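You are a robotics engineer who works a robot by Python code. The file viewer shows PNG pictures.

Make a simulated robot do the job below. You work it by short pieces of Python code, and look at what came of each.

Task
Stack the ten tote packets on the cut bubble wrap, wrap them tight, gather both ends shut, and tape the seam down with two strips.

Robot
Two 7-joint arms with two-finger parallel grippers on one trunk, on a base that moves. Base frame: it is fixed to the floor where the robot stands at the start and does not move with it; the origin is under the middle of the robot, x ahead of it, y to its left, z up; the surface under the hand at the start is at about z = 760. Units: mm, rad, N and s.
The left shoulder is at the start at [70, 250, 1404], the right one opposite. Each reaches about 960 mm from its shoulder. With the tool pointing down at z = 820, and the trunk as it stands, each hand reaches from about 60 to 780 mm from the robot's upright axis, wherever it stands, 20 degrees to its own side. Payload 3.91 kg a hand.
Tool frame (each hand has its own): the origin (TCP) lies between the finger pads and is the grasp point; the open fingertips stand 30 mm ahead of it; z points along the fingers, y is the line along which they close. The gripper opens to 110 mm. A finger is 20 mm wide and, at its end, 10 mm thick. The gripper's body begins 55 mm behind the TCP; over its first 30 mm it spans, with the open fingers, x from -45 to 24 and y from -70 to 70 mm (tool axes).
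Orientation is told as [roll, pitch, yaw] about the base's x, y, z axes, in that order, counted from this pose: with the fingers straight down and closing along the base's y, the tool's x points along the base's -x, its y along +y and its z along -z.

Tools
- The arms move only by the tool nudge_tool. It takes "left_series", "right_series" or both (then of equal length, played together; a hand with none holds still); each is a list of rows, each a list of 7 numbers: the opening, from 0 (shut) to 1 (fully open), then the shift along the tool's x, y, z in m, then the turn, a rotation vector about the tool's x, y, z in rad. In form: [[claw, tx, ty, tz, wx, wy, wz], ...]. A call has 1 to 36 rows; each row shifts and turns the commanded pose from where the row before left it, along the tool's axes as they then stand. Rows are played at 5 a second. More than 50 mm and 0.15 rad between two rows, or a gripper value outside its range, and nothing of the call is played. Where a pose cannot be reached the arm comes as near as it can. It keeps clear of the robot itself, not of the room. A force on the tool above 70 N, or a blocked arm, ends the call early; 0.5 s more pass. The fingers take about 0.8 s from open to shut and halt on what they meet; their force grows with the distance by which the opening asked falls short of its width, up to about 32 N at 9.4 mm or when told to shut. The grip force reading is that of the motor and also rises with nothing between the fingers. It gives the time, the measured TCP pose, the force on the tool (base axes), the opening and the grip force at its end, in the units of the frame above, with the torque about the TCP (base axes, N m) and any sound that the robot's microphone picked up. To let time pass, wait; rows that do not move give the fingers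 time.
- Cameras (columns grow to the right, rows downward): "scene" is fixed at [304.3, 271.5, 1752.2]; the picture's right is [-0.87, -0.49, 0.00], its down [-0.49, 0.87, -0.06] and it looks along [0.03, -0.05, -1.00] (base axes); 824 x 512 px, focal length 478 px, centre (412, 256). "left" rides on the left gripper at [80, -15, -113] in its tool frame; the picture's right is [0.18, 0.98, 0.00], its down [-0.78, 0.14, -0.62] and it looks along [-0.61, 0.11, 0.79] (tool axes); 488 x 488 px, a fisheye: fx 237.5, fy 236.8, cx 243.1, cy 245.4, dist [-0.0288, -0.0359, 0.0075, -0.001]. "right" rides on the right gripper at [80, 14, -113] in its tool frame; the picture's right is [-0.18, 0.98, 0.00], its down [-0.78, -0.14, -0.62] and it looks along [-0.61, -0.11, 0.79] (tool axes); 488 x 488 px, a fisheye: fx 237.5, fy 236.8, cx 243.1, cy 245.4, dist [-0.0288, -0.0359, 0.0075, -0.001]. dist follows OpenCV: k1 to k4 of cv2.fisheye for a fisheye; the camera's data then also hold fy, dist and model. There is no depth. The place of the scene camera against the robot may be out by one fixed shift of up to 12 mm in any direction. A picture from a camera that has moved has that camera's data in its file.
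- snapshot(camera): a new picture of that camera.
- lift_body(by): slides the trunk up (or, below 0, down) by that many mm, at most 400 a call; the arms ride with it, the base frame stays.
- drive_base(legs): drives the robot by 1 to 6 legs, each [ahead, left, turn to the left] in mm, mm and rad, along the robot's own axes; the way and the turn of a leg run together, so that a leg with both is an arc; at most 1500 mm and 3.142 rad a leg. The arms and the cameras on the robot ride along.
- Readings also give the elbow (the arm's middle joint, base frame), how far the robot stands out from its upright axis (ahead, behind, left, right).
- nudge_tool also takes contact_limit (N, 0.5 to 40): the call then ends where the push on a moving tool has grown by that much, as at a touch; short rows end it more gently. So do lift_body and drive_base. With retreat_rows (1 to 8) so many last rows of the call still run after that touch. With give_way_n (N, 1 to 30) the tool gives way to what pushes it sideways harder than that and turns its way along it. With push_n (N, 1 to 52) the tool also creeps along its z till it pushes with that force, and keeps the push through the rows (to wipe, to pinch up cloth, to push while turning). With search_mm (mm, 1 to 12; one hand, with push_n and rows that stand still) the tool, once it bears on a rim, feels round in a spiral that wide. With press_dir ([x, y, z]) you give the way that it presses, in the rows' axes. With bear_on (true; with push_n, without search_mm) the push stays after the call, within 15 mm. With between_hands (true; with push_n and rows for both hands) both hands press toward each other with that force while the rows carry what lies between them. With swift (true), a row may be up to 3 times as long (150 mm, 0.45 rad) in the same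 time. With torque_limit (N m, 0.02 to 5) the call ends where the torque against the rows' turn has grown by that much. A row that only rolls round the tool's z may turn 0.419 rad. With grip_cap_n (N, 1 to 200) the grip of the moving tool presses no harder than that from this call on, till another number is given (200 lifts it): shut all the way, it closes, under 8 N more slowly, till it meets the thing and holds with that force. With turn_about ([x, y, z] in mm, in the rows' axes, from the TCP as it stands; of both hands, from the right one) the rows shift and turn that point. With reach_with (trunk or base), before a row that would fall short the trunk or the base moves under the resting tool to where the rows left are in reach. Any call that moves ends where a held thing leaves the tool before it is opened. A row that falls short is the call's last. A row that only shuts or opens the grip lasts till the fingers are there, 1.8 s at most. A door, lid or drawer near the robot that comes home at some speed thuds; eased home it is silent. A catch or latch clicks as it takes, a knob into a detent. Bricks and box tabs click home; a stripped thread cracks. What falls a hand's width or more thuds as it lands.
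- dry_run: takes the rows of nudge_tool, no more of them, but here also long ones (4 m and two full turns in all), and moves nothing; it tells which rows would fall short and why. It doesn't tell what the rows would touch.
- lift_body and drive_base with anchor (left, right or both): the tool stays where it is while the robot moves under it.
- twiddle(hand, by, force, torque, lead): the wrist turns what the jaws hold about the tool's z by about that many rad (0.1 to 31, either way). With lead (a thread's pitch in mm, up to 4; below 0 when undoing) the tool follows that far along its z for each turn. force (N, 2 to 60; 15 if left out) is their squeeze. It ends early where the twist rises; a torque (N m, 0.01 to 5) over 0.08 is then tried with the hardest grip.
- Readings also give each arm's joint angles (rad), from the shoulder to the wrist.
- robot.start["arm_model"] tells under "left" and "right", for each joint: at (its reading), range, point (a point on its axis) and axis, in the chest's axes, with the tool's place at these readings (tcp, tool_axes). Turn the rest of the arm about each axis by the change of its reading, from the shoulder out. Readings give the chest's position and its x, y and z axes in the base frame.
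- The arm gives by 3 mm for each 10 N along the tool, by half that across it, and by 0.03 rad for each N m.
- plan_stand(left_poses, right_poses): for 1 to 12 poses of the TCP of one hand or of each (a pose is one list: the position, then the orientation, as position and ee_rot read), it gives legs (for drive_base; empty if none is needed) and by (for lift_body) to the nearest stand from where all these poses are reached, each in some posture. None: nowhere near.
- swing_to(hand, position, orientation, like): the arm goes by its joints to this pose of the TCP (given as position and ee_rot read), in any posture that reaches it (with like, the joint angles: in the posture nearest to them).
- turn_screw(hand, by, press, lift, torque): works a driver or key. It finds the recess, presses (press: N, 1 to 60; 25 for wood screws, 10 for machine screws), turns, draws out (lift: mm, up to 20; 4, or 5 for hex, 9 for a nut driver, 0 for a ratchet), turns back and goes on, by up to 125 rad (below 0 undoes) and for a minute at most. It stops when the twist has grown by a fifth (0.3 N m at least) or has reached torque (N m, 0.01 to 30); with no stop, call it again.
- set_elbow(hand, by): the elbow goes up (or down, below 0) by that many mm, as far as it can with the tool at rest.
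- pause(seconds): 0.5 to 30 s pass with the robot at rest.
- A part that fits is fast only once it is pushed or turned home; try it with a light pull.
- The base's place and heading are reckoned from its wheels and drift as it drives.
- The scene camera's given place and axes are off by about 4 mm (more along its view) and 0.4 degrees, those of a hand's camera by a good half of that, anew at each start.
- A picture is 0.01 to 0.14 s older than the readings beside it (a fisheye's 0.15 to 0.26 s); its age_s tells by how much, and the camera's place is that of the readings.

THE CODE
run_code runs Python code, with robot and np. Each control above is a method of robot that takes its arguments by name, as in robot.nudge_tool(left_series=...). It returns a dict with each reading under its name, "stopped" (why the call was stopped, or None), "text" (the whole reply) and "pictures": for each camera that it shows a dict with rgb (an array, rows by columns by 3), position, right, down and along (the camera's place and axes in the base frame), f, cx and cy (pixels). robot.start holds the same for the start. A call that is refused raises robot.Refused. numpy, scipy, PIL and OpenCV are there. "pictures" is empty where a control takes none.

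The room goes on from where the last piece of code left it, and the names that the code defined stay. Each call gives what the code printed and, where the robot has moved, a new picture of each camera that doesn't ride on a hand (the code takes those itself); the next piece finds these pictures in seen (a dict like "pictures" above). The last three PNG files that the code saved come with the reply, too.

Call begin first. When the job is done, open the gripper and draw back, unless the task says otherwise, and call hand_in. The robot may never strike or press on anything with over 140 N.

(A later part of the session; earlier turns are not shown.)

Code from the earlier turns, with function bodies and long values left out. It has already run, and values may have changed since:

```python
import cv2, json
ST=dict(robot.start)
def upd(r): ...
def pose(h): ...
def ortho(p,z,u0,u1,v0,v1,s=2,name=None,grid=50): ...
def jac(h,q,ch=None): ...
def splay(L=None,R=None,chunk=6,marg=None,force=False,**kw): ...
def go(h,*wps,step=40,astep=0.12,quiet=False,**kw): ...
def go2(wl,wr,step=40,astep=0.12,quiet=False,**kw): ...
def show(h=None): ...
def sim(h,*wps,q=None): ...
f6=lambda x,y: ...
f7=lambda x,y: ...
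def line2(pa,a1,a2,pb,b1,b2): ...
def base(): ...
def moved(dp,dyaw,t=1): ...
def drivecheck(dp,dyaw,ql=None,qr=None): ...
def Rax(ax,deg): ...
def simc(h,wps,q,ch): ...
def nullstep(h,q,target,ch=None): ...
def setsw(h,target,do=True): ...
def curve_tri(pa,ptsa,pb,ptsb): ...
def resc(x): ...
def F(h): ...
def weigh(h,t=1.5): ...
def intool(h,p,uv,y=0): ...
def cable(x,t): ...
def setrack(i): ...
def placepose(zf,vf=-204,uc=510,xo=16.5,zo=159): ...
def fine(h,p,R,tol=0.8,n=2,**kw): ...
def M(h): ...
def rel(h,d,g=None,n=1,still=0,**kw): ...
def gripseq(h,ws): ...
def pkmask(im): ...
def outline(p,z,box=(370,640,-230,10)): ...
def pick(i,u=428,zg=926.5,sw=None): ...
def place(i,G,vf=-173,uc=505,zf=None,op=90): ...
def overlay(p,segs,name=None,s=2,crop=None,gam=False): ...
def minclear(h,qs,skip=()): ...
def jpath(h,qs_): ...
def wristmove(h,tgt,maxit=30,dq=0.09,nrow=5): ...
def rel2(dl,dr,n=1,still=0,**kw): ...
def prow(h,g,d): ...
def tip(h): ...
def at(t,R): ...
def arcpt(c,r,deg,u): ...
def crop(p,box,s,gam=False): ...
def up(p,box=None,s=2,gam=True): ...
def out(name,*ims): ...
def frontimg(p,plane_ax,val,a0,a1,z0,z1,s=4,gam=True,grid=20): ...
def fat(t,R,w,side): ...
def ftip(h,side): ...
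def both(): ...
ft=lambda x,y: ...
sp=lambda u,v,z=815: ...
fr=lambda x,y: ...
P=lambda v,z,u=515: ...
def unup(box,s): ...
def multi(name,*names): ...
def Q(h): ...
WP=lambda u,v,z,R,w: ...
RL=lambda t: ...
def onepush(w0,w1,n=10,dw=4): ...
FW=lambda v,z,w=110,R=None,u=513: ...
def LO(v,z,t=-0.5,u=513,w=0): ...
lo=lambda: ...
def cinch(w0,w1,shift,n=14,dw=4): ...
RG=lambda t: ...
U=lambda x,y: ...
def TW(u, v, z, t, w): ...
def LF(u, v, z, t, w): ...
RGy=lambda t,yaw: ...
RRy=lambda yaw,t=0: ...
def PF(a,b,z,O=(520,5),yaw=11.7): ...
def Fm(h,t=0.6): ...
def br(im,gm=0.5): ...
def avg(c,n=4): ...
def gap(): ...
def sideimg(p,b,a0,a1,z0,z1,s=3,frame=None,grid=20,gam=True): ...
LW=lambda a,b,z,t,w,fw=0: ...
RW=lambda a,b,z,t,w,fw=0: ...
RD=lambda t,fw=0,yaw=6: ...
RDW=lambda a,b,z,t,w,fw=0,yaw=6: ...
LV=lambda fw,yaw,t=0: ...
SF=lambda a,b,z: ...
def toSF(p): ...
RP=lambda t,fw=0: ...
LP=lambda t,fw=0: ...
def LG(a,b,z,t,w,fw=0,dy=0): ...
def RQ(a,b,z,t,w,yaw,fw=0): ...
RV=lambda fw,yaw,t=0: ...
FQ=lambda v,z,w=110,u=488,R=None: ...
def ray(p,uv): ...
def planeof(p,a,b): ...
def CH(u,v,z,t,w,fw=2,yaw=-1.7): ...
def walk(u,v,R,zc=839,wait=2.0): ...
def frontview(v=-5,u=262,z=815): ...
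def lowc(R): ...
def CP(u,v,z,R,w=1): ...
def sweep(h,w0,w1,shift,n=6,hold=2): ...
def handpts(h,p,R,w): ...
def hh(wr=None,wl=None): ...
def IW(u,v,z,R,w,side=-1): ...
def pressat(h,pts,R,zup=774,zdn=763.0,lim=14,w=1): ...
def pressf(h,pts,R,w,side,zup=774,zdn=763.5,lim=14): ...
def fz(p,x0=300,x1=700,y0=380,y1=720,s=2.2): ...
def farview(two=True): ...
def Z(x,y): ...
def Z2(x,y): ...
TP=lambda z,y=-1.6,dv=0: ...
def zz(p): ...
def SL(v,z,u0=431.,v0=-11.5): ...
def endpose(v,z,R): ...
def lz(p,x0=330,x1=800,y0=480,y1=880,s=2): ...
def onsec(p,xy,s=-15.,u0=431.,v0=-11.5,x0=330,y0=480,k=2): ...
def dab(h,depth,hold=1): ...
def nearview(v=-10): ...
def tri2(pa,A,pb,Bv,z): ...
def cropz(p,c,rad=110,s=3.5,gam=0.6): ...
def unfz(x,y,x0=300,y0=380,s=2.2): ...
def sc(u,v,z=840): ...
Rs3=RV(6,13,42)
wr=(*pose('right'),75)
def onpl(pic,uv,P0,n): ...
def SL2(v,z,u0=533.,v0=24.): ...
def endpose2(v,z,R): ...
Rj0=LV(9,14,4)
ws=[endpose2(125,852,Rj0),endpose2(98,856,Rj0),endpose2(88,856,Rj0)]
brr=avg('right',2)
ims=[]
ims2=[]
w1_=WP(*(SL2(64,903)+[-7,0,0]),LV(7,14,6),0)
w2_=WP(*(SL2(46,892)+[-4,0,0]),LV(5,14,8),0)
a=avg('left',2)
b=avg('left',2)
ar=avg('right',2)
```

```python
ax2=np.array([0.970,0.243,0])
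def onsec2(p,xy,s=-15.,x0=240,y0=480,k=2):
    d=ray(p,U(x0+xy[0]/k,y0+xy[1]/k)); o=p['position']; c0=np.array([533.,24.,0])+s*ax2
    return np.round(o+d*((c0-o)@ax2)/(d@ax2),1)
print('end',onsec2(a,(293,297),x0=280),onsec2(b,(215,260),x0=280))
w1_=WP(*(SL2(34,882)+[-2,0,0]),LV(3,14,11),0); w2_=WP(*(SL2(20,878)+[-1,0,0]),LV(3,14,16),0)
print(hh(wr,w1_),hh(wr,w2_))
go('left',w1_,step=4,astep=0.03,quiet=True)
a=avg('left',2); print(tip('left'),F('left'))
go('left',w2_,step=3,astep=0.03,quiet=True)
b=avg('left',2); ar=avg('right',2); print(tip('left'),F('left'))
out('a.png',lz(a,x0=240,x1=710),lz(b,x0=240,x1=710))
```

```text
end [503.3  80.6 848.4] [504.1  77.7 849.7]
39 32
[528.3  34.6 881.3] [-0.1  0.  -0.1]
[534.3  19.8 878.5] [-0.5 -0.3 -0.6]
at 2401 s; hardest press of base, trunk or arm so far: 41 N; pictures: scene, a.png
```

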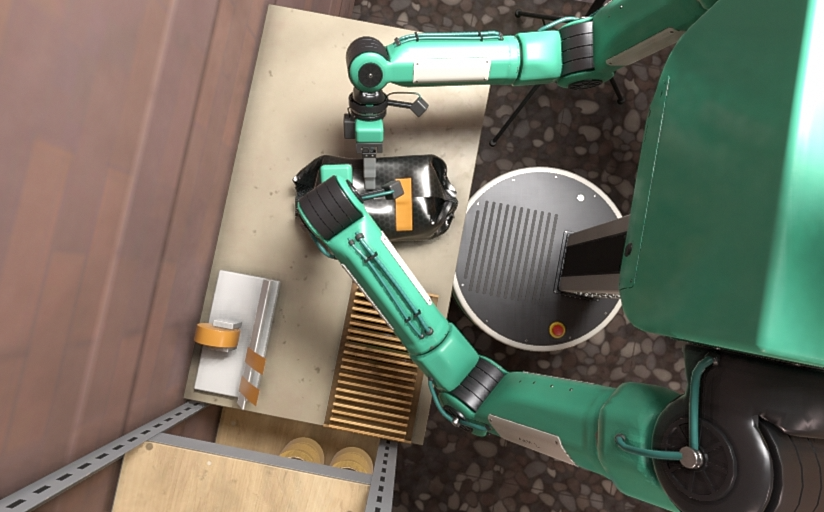

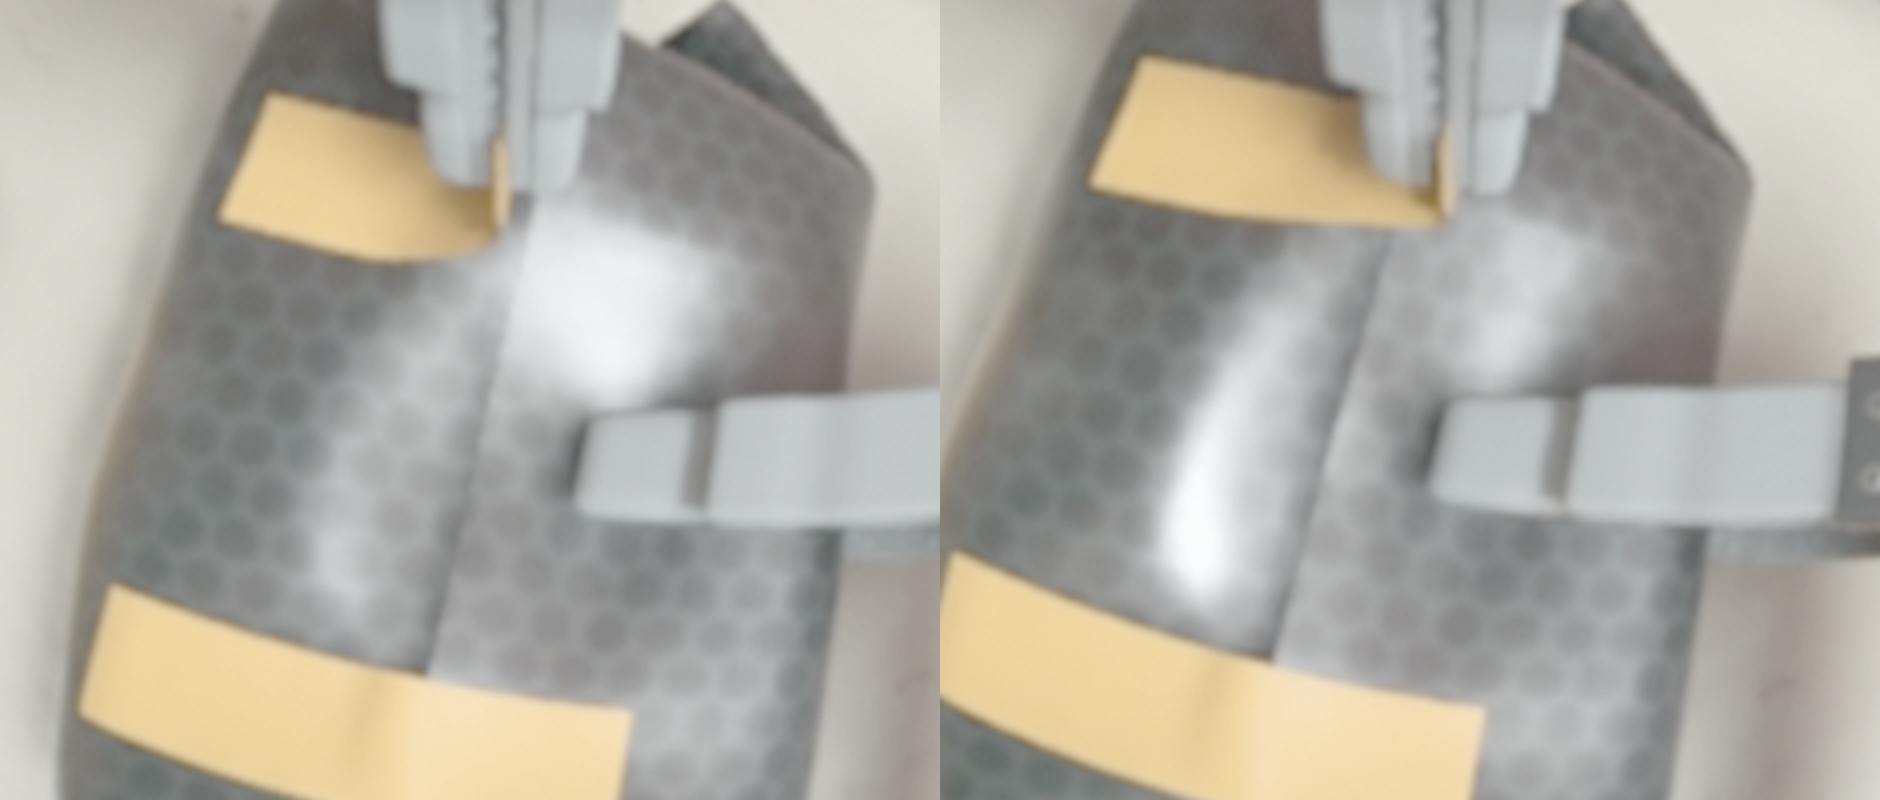

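```python
print('end',onsec2(a,(219,217)),onsec2(b,(150,186)),'seam',onsec2(b,(450,232)))
w1_=WP(*SL2(11,876),LV(3,14,20),0); w2_=WP(*SL2(4,874),LV(3,14,24),0)
print(hh(wr,w1_),hh(wr,w2_))
go('left',w1_,step=3,astep=0.03,quiet=True); rel('left',(0,0,0),still=3)
a=avg('left',2); print(tip('left'),F('left'),F('right'))
f_=F('left')
if f_[1]<1.0:
    go('left',w2_,step=3,astep=0.03,quiet=True); rel('left',(0,0,0),still=3)
b=avg('left',2); print(tip('left'),F('left'),F('right'))
out('a.png',lz(a,x0=200,x1=670,y0=440,y1=840),lz(b,x0=200,x1=670,y0=440,y1=840))
ps=avg('scene',2); out('b.png',br(ortho(ps,840,280,700,-150,200,2),0.6),cv2.resize(br(up(avg('right',2)),0.7)[450:850,100:550],None,fx=2,fy=2,interpolation=cv2.INTER_CUBIC))
```

```text
end [503.9  78.4 852.6] [505.3  72.6 851.9] seam [518.6  19.8 872. ]
31 30
[537.3  11.1 875.2] [-1.4  0.3  0.4] [ 0.3 -0.  -0.5]
[536.7   4.2 875. ] [-0.1  1.1 -0.5] [ 0.2 -1.1 -0.1]
at 2405 s; hardest press of base, trunk or arm so far: 41 N; pictures: scene, a.png, b.png
```

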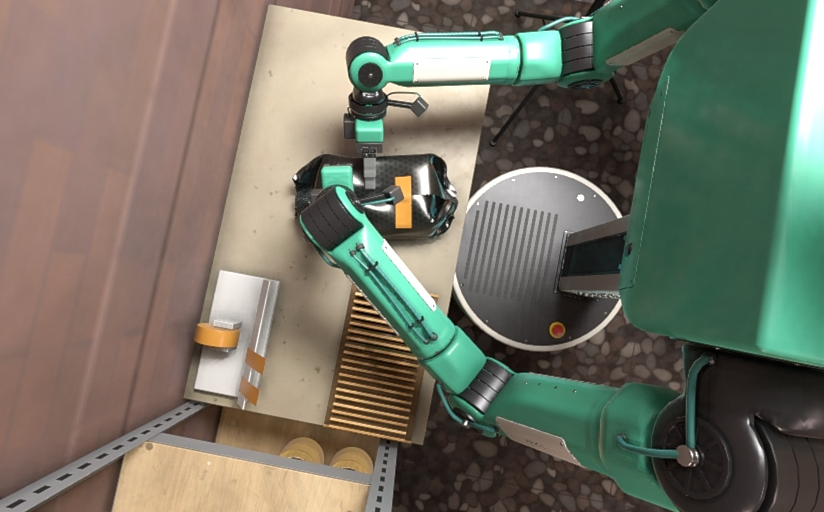

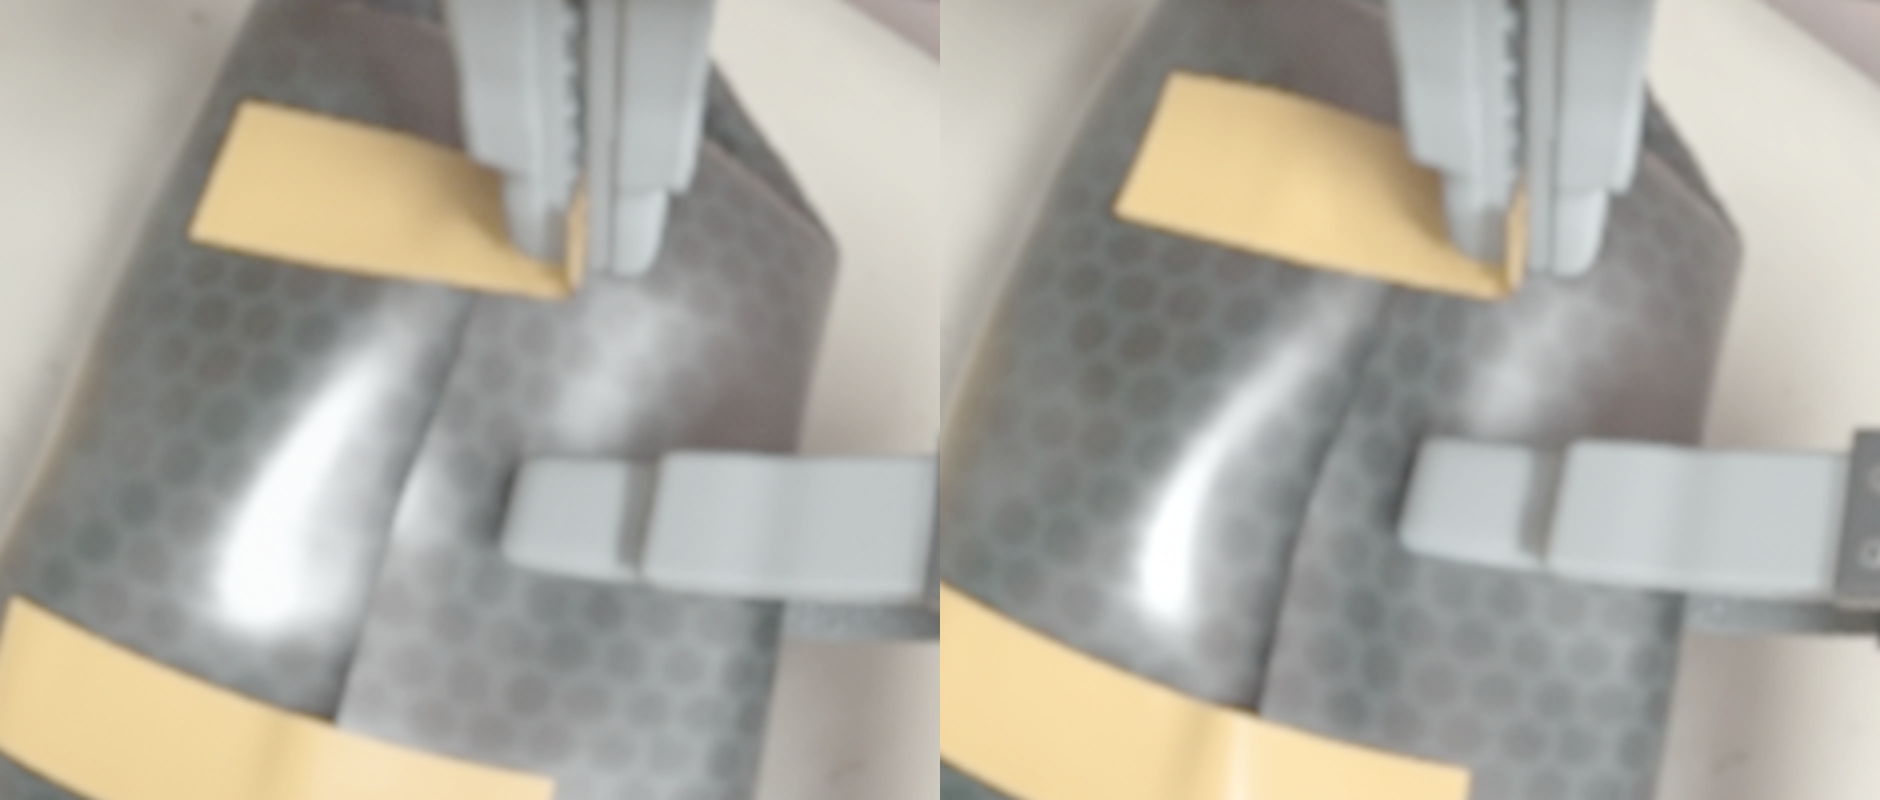

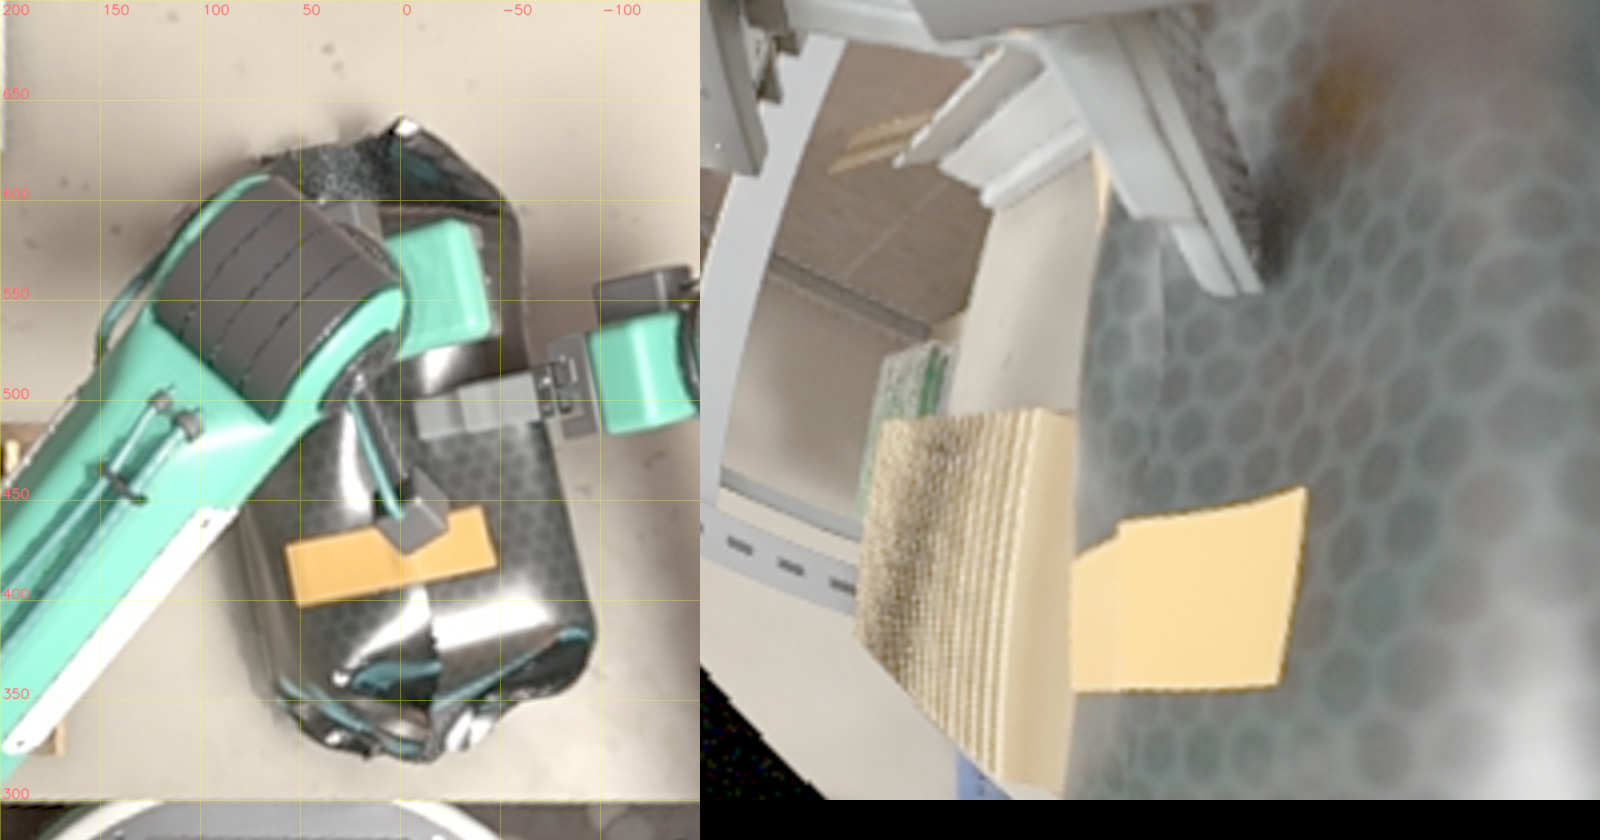

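```python
print('end',onsec2(a,(191,237),x0=200,y0=440),onsec2(b,(175,212),x0=200,y0=440))
Rj2=LV(3,14,26)
w1_=WP(*SL2(0,858),Rj2,0); w2_=WP(*SL2(-2,846),Rj2,0); print(hh(wr,w1_),hh(wr,w2_))
go('left',w1_,step=3,astep=0.03,quiet=True); rel('left',(0,0,0),still=2)
a=avg('left',1); print(tip('left'),F('left'),F('right'))
go('left',w2_,step=2.5,astep=0.03,quiet=True); rel('left',(0,0,0),still=2)
b=avg('left',2); print(tip('left'),F('left'),F('right'))
out('a.png',lz(a,x0=200,x1=670,y0=440,y1=840),lz(b,x0=200,x1=670,y0=440,y1=840))
out('b.png',cv2.resize(br(up(avg('right',2)),0.7)[430:830,100:550],None,fx=2,fy=2,interpolation=cv2.INTER_CUBIC))
```

```text
end [506.   70.1 850.6] [506.9  66.6 850.7]
26 16
[538.4  -2.6 858. ] [ 0.1  0.8 -0.9] [ 0.3 -1.  -0.5]
[539.2  -1.4 845.7] [-1.  -0.3  1.2] [ 0.2 -0.9 -0.3]
at 2409 s; hardest press of base, trunk or arm so far: 41 N; pictures: scene, a.png, b.png
```

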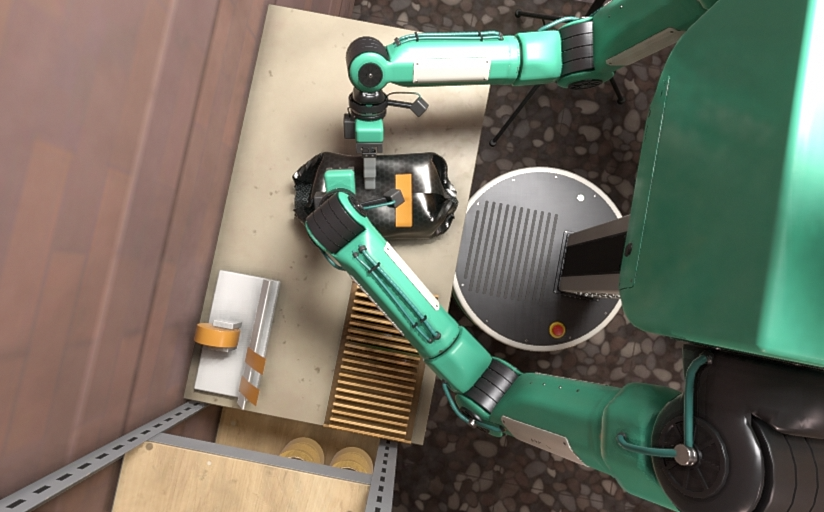

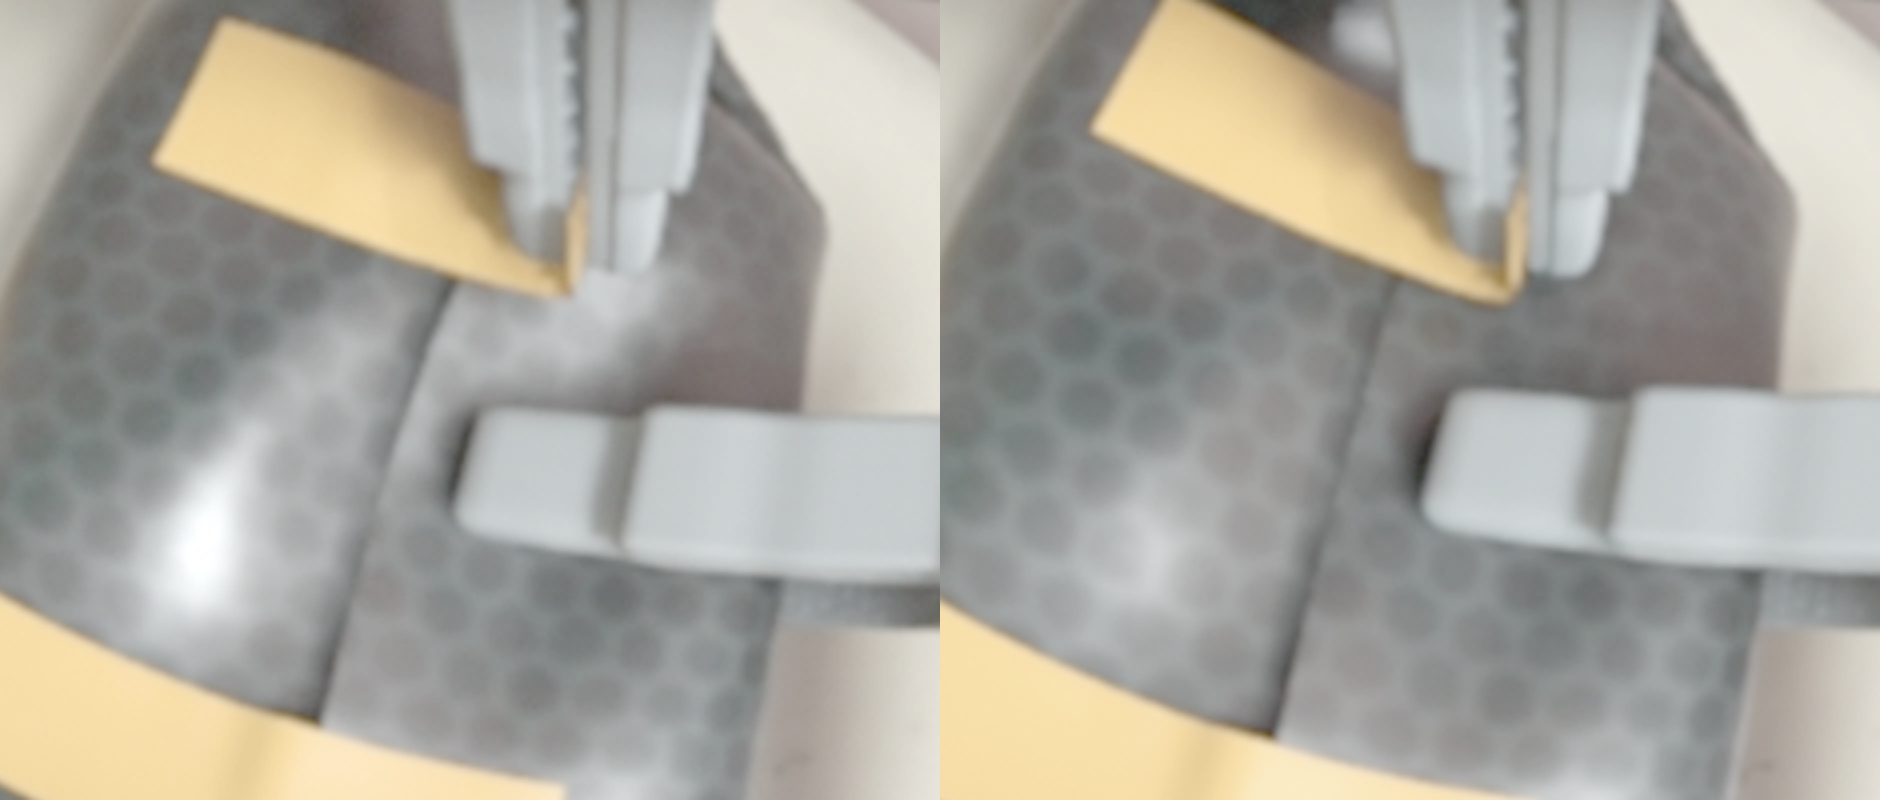

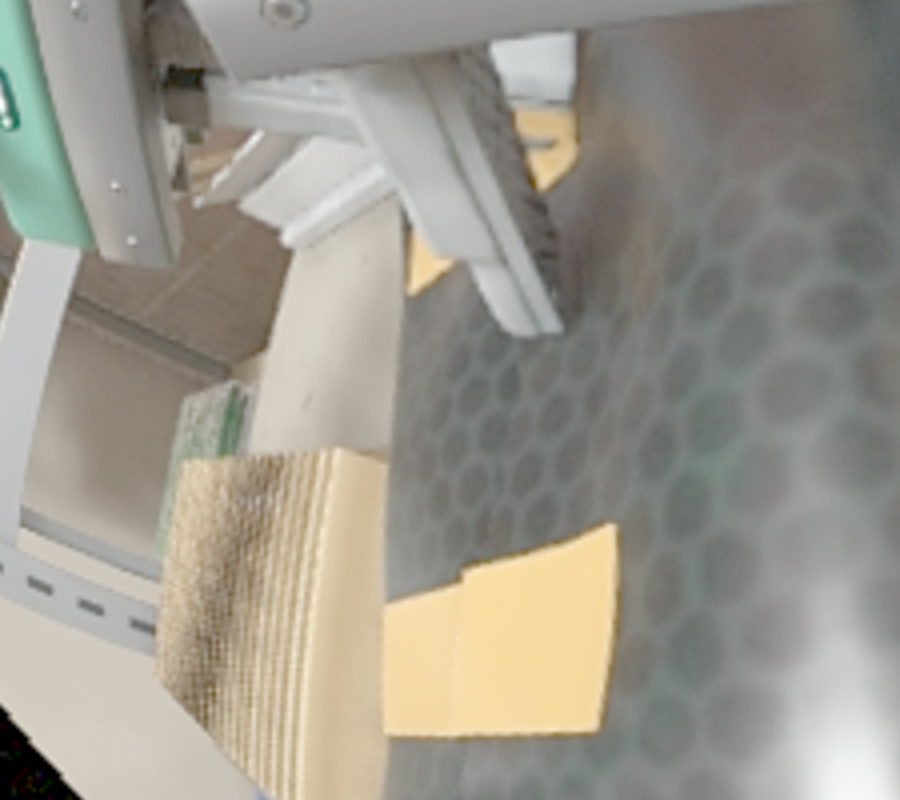

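```python
dab('left',3.5,hold=0)
rel('left',(0,0,3.5),g=10,n=1,still=2)
print(tip('left'),F('left'),ST['left_width'])
Rj3=LV(3,14,38)
f=ftip('left',1); print(f)
for vv in (3,-15,-27):
    print(vv,hh(wr,IW(*SL2(vv,847),Rj3,30,1)),hh(wr,IW(*SL2(vv,847)+[3,0,0],LV(0,14,42),30,1)))
d=avg('left',2)
out('a.png',lz(d,x0=200,x1=670,y0=440,y1=840),cv2.resize(br(up(avg('right',2)),0.7)[430:830,100:550],None,fx=2,fy=2,interpolation=cv2.INTER_CUBIC))
```

```text
[540.1   0.6 848.4] [ 0.5  0.9 -0.1] 9.1
[539.2   4.6 846.4]
3 27 29
-15 23 29
-27 14 23
at 2410 s; hardest press of base, trunk or arm so far: 41 N; pictures: scene, a.png
```

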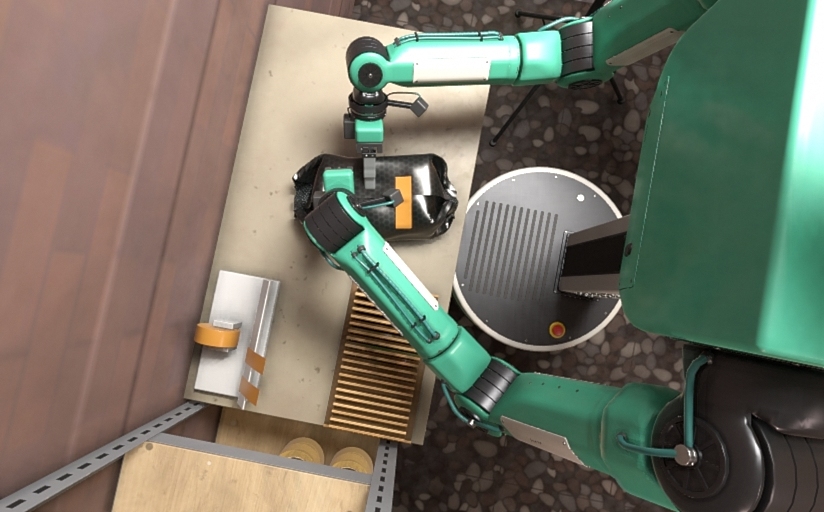

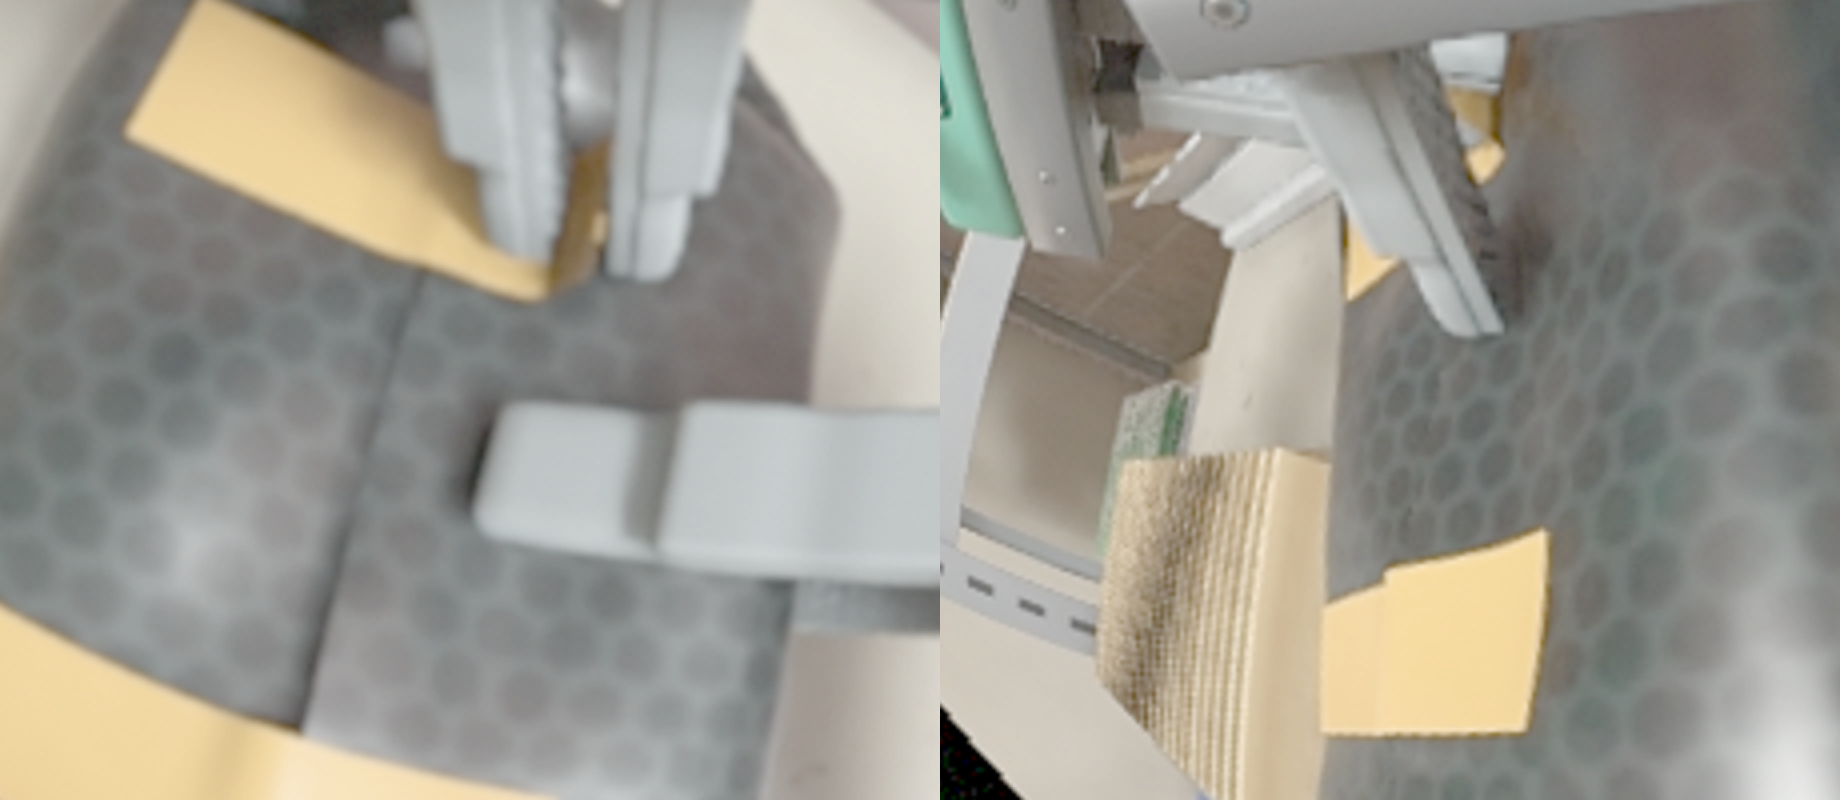

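```python
Rj3=LV(0,14,41)
wA=IW(*(SL2(4,849)+[1,0,0]),Rj3,30,1); wB=IW(*(SL2(-24,848)+[2,0,0]),Rj3,30,1)
print(hh(wr,wA),hh(wr,wB)); sim('left',wA,wB)
go('left',wA,step=3,astep=0.05,quiet=True); rel('left',(0,0,0),still=1)
c_=avg('left',1)
go('left',wB,step=5,quiet=True); print(ftip('left',1),F('left'))
d=avg('left',2)
out('a.png',lz(c_,x0=200,x1=670,y0=400,y1=800),lz(d,x0=200,x1=670,y0=400,y1=800))
out('b.png',cv2.resize(br(up(avg('right',2)),0.7)[430:830,100:550],None,fx=2,fy=2,interpolation=cv2.INTER_CUBIC))
```

```text
28 24
left {'rack': 108, 'divid': 108, 'tape': 114} lim [1.42, 0.54, 1.94, 0.84, 2.05, 0.58, 2.09] q [0.3, 0.14, -0.55, 1.6, 0.78, -1.26, 0.77] elb [201.  293.9 966.6] 19.0
[545.8 -25.1 847.4] [0.5 1.1 0.4]
at 2414 s; hardest press of base, trunk or arm so far: 41 N; pictures: scene, a.png, b.png
```

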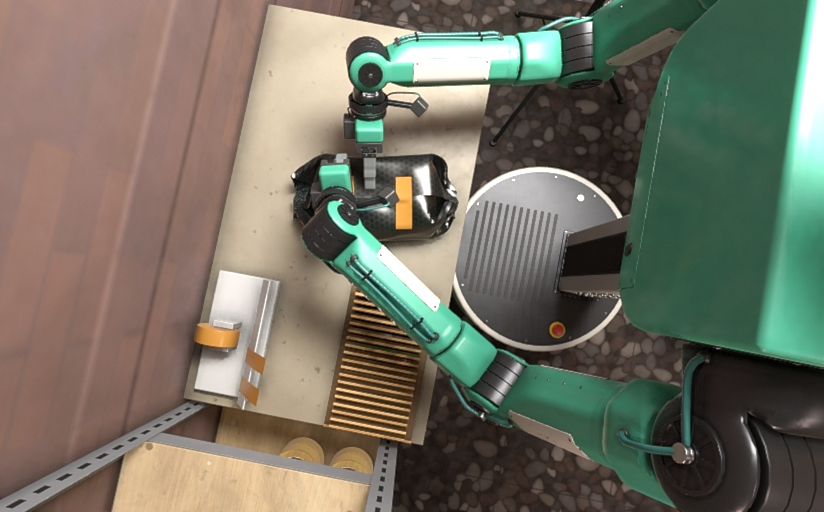

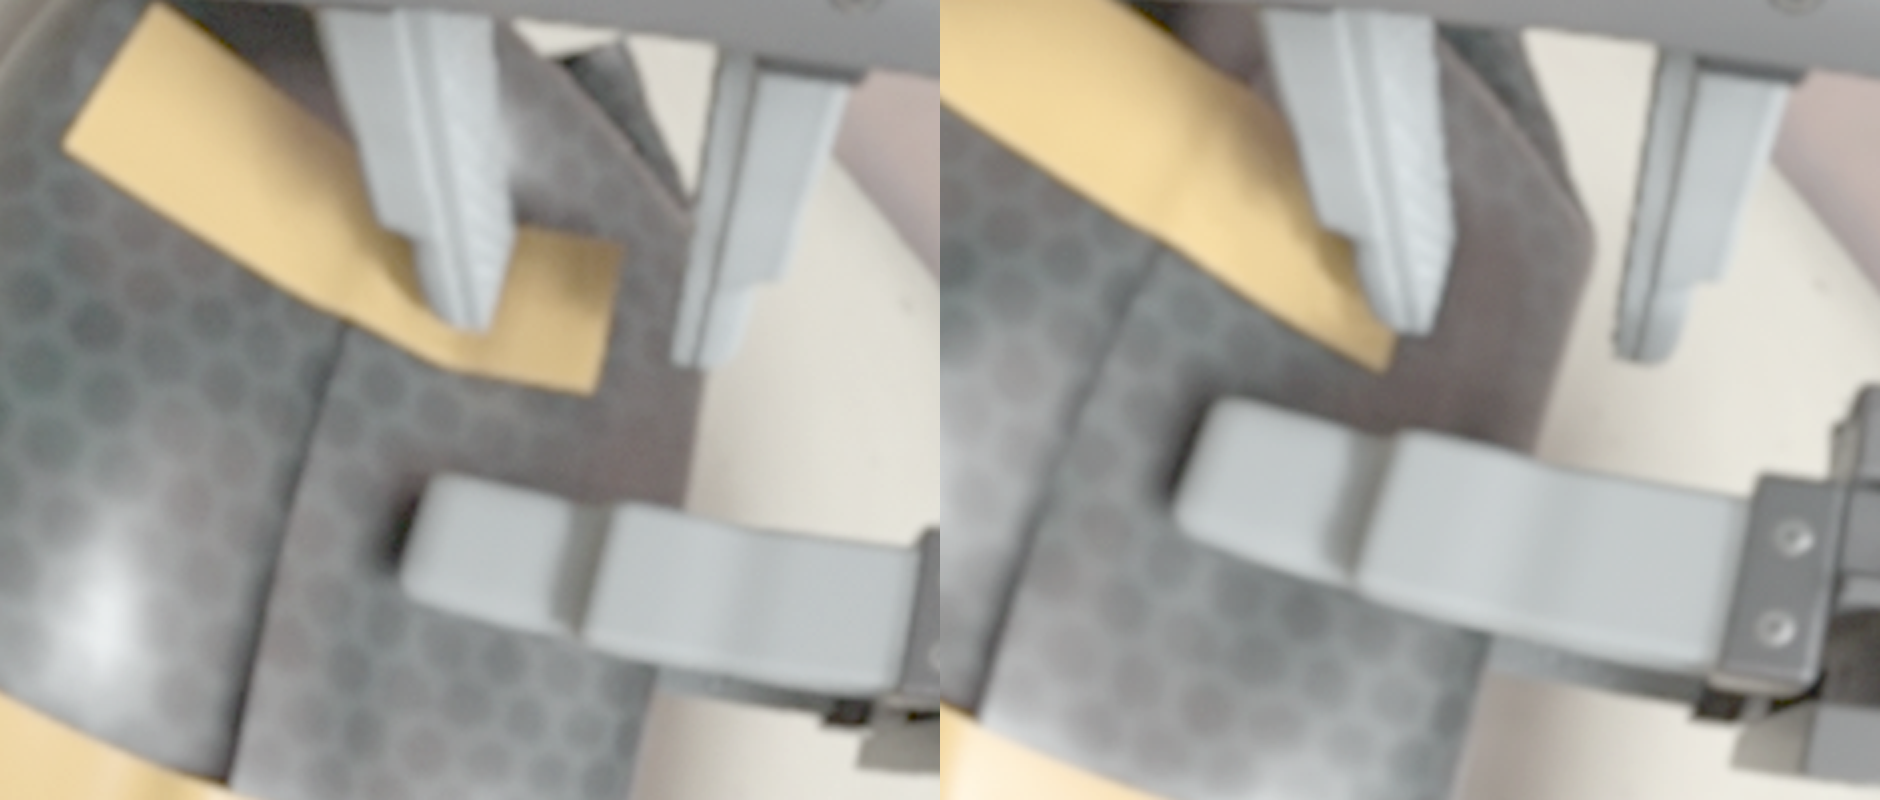

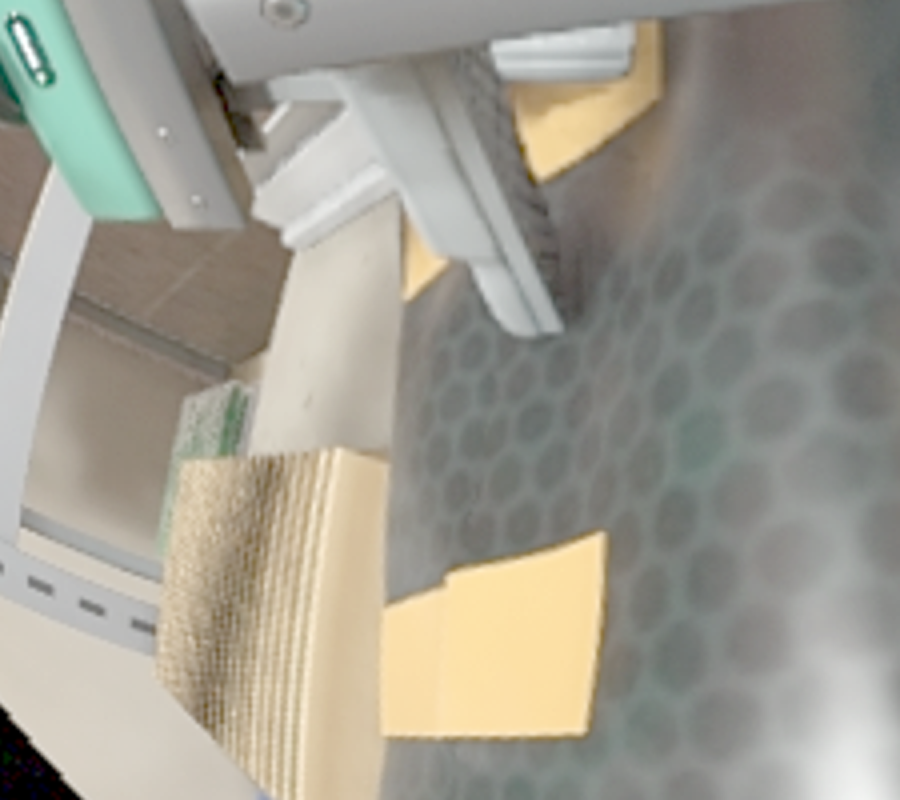

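```python
def lowz(h):
    p,R=pose(h); w=ST[h+'_width']
    return min((p+30*R[:,2]+sy*(w/2+k*10)*R[:,1]+sx*10*R[:,0])[2] for sy in(-1,1) for k in (0,1) for sx in(-1,1))
go('left',IW(*(SL2(-23,853)+[0,0,0]),LV(0,14,38),24,1),step=4,astep=0.05,quiet=True)
print(hh(wr,(*pose('left'),24)),lowz('left'))
r=dab('left',lowz('left')-836.3); print(r['text'][:0],F('left'))
go('left',IW(*SL2(2,856),LV(0,14,28),8,1),step=6,astep=0.06,quiet=True)
print(hh(wr,(*pose('left'),8)),lowz('left'))
dab('left',lowz('left')-837.5)
go('left',WP(*SL2(20,858),LV(1,14,16),0),WP(*SL2(38,856),LV(1,14,8),0),step=8,astep=0.08,quiet=True)
print(hh(wr,(*pose('left'),0)),lowz('left'))
dab('left',lowz('left')-835)
go('left',WP(*SL2(56,858),LV(1,14,8),0),step=8,quiet=True)
dab('left',lowz('left')-835)
go('left',WP(*SL2(66,885),LV(6,14,8),0),WP(505,125,905,LV(8,13,10),60),step=20,quiet=True)
pl=avg('left',2); ps=avg('scene',2)
out('a.png',br(ortho(pl,845,420,660,-90,130,3.5),0.7),br(ortho(ps,840,280,700,-150,160,2),0.6))
```

```text
24 846.6490685292201
 [0.  0.6 0.5]
27 851.1874358546445
21 854.8318051888615
at 2424 s; hardest press of base, trunk or arm so far: 41 N; pictures: scene, a.png
```

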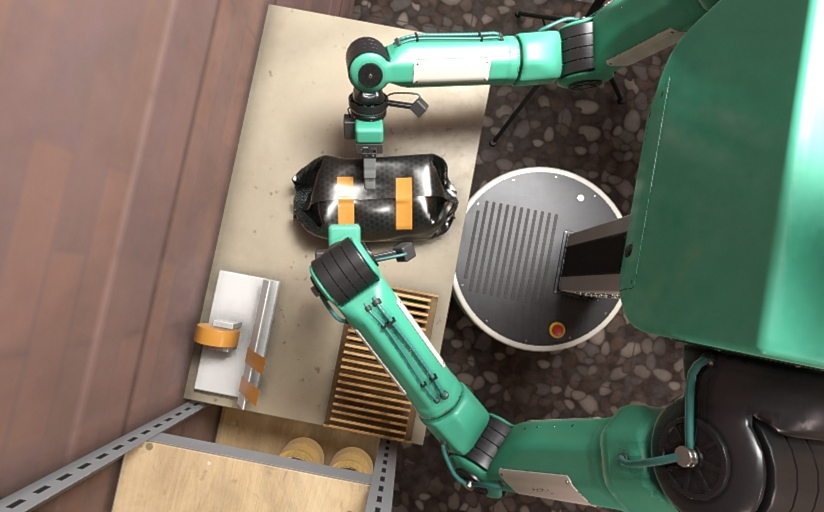

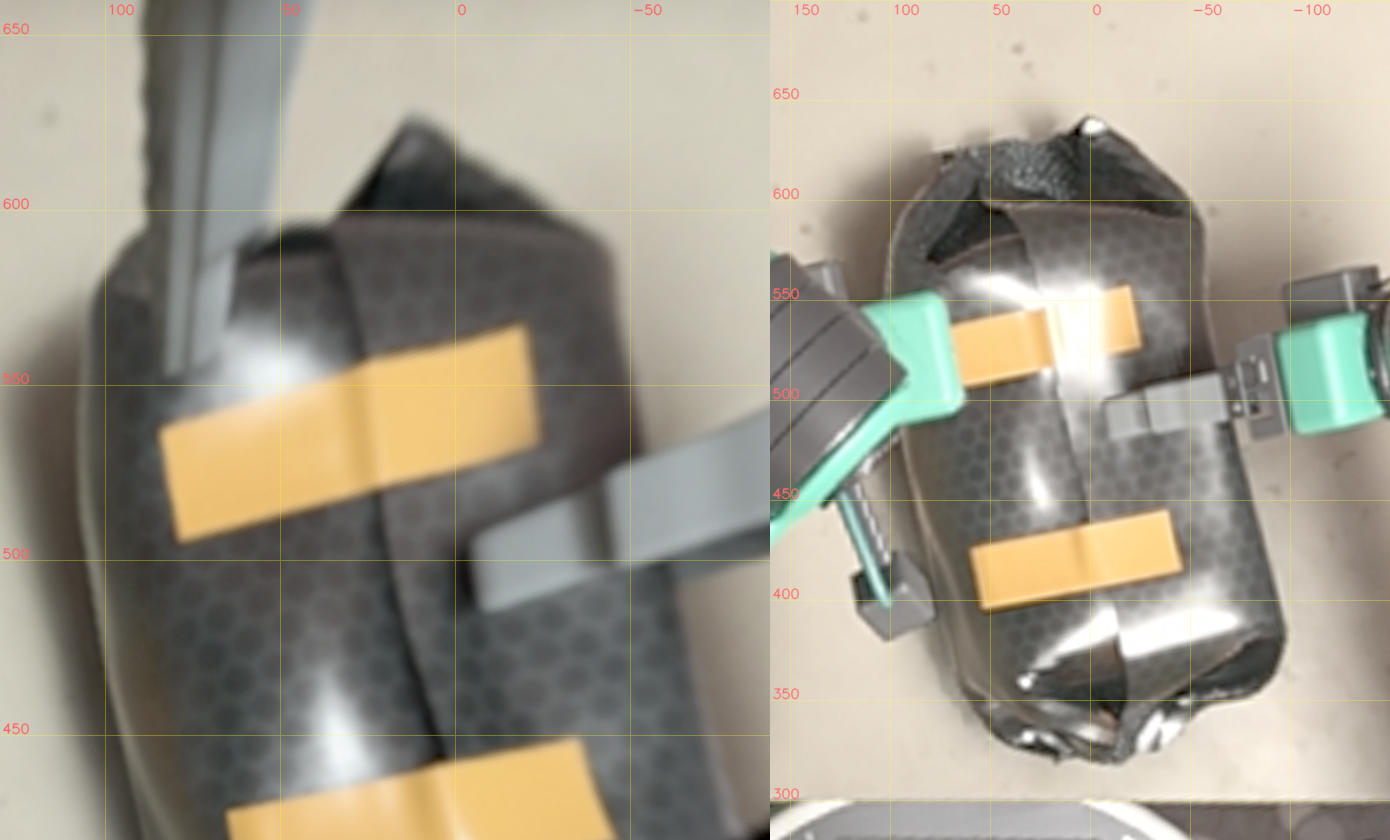

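```python
rel('right',(1,-4,12),n=3); rel('right',(3,-12,16),n=3)
go('right',(pose('right')[0]+np.array([8,-50,30]),Rs3,75),step=15)
wr=(*pose('right'),75)
upd(robot.pause(seconds=3))
pl=avg('left',2); ps=avg('scene',2); pr=avg('right',2)
out('a.png',br(ortho(pl,845,420,660,-90,130,3.5),0.7),br(ortho(ps,840,280,700,-150,160,2),0.6))
out('b.png',cv2.resize(br(up(pr),0.7)[400:950,100:750],None,fx=1.6,fy=1.6,interpolation=cv2.INTER_CUBIC))
```

```text
right p [ 518.6 -123.1  897.8] z [-0.08, 0.67, -0.74] y [-0.23, 0.71, 0.66] F [0.7 1.  0.2] w 74.6 gf 0.0 elb [ 175.2 -318.7  959.2] sw 15.3 q [0.22, 0.19, -0.19, 1.66, 0.97, -1.7, 0.1] {'soft': 60}
at 2430 s; hardest press of base, trunk or arm so far: 41 N; pictures: scene, a.png, b.png
```

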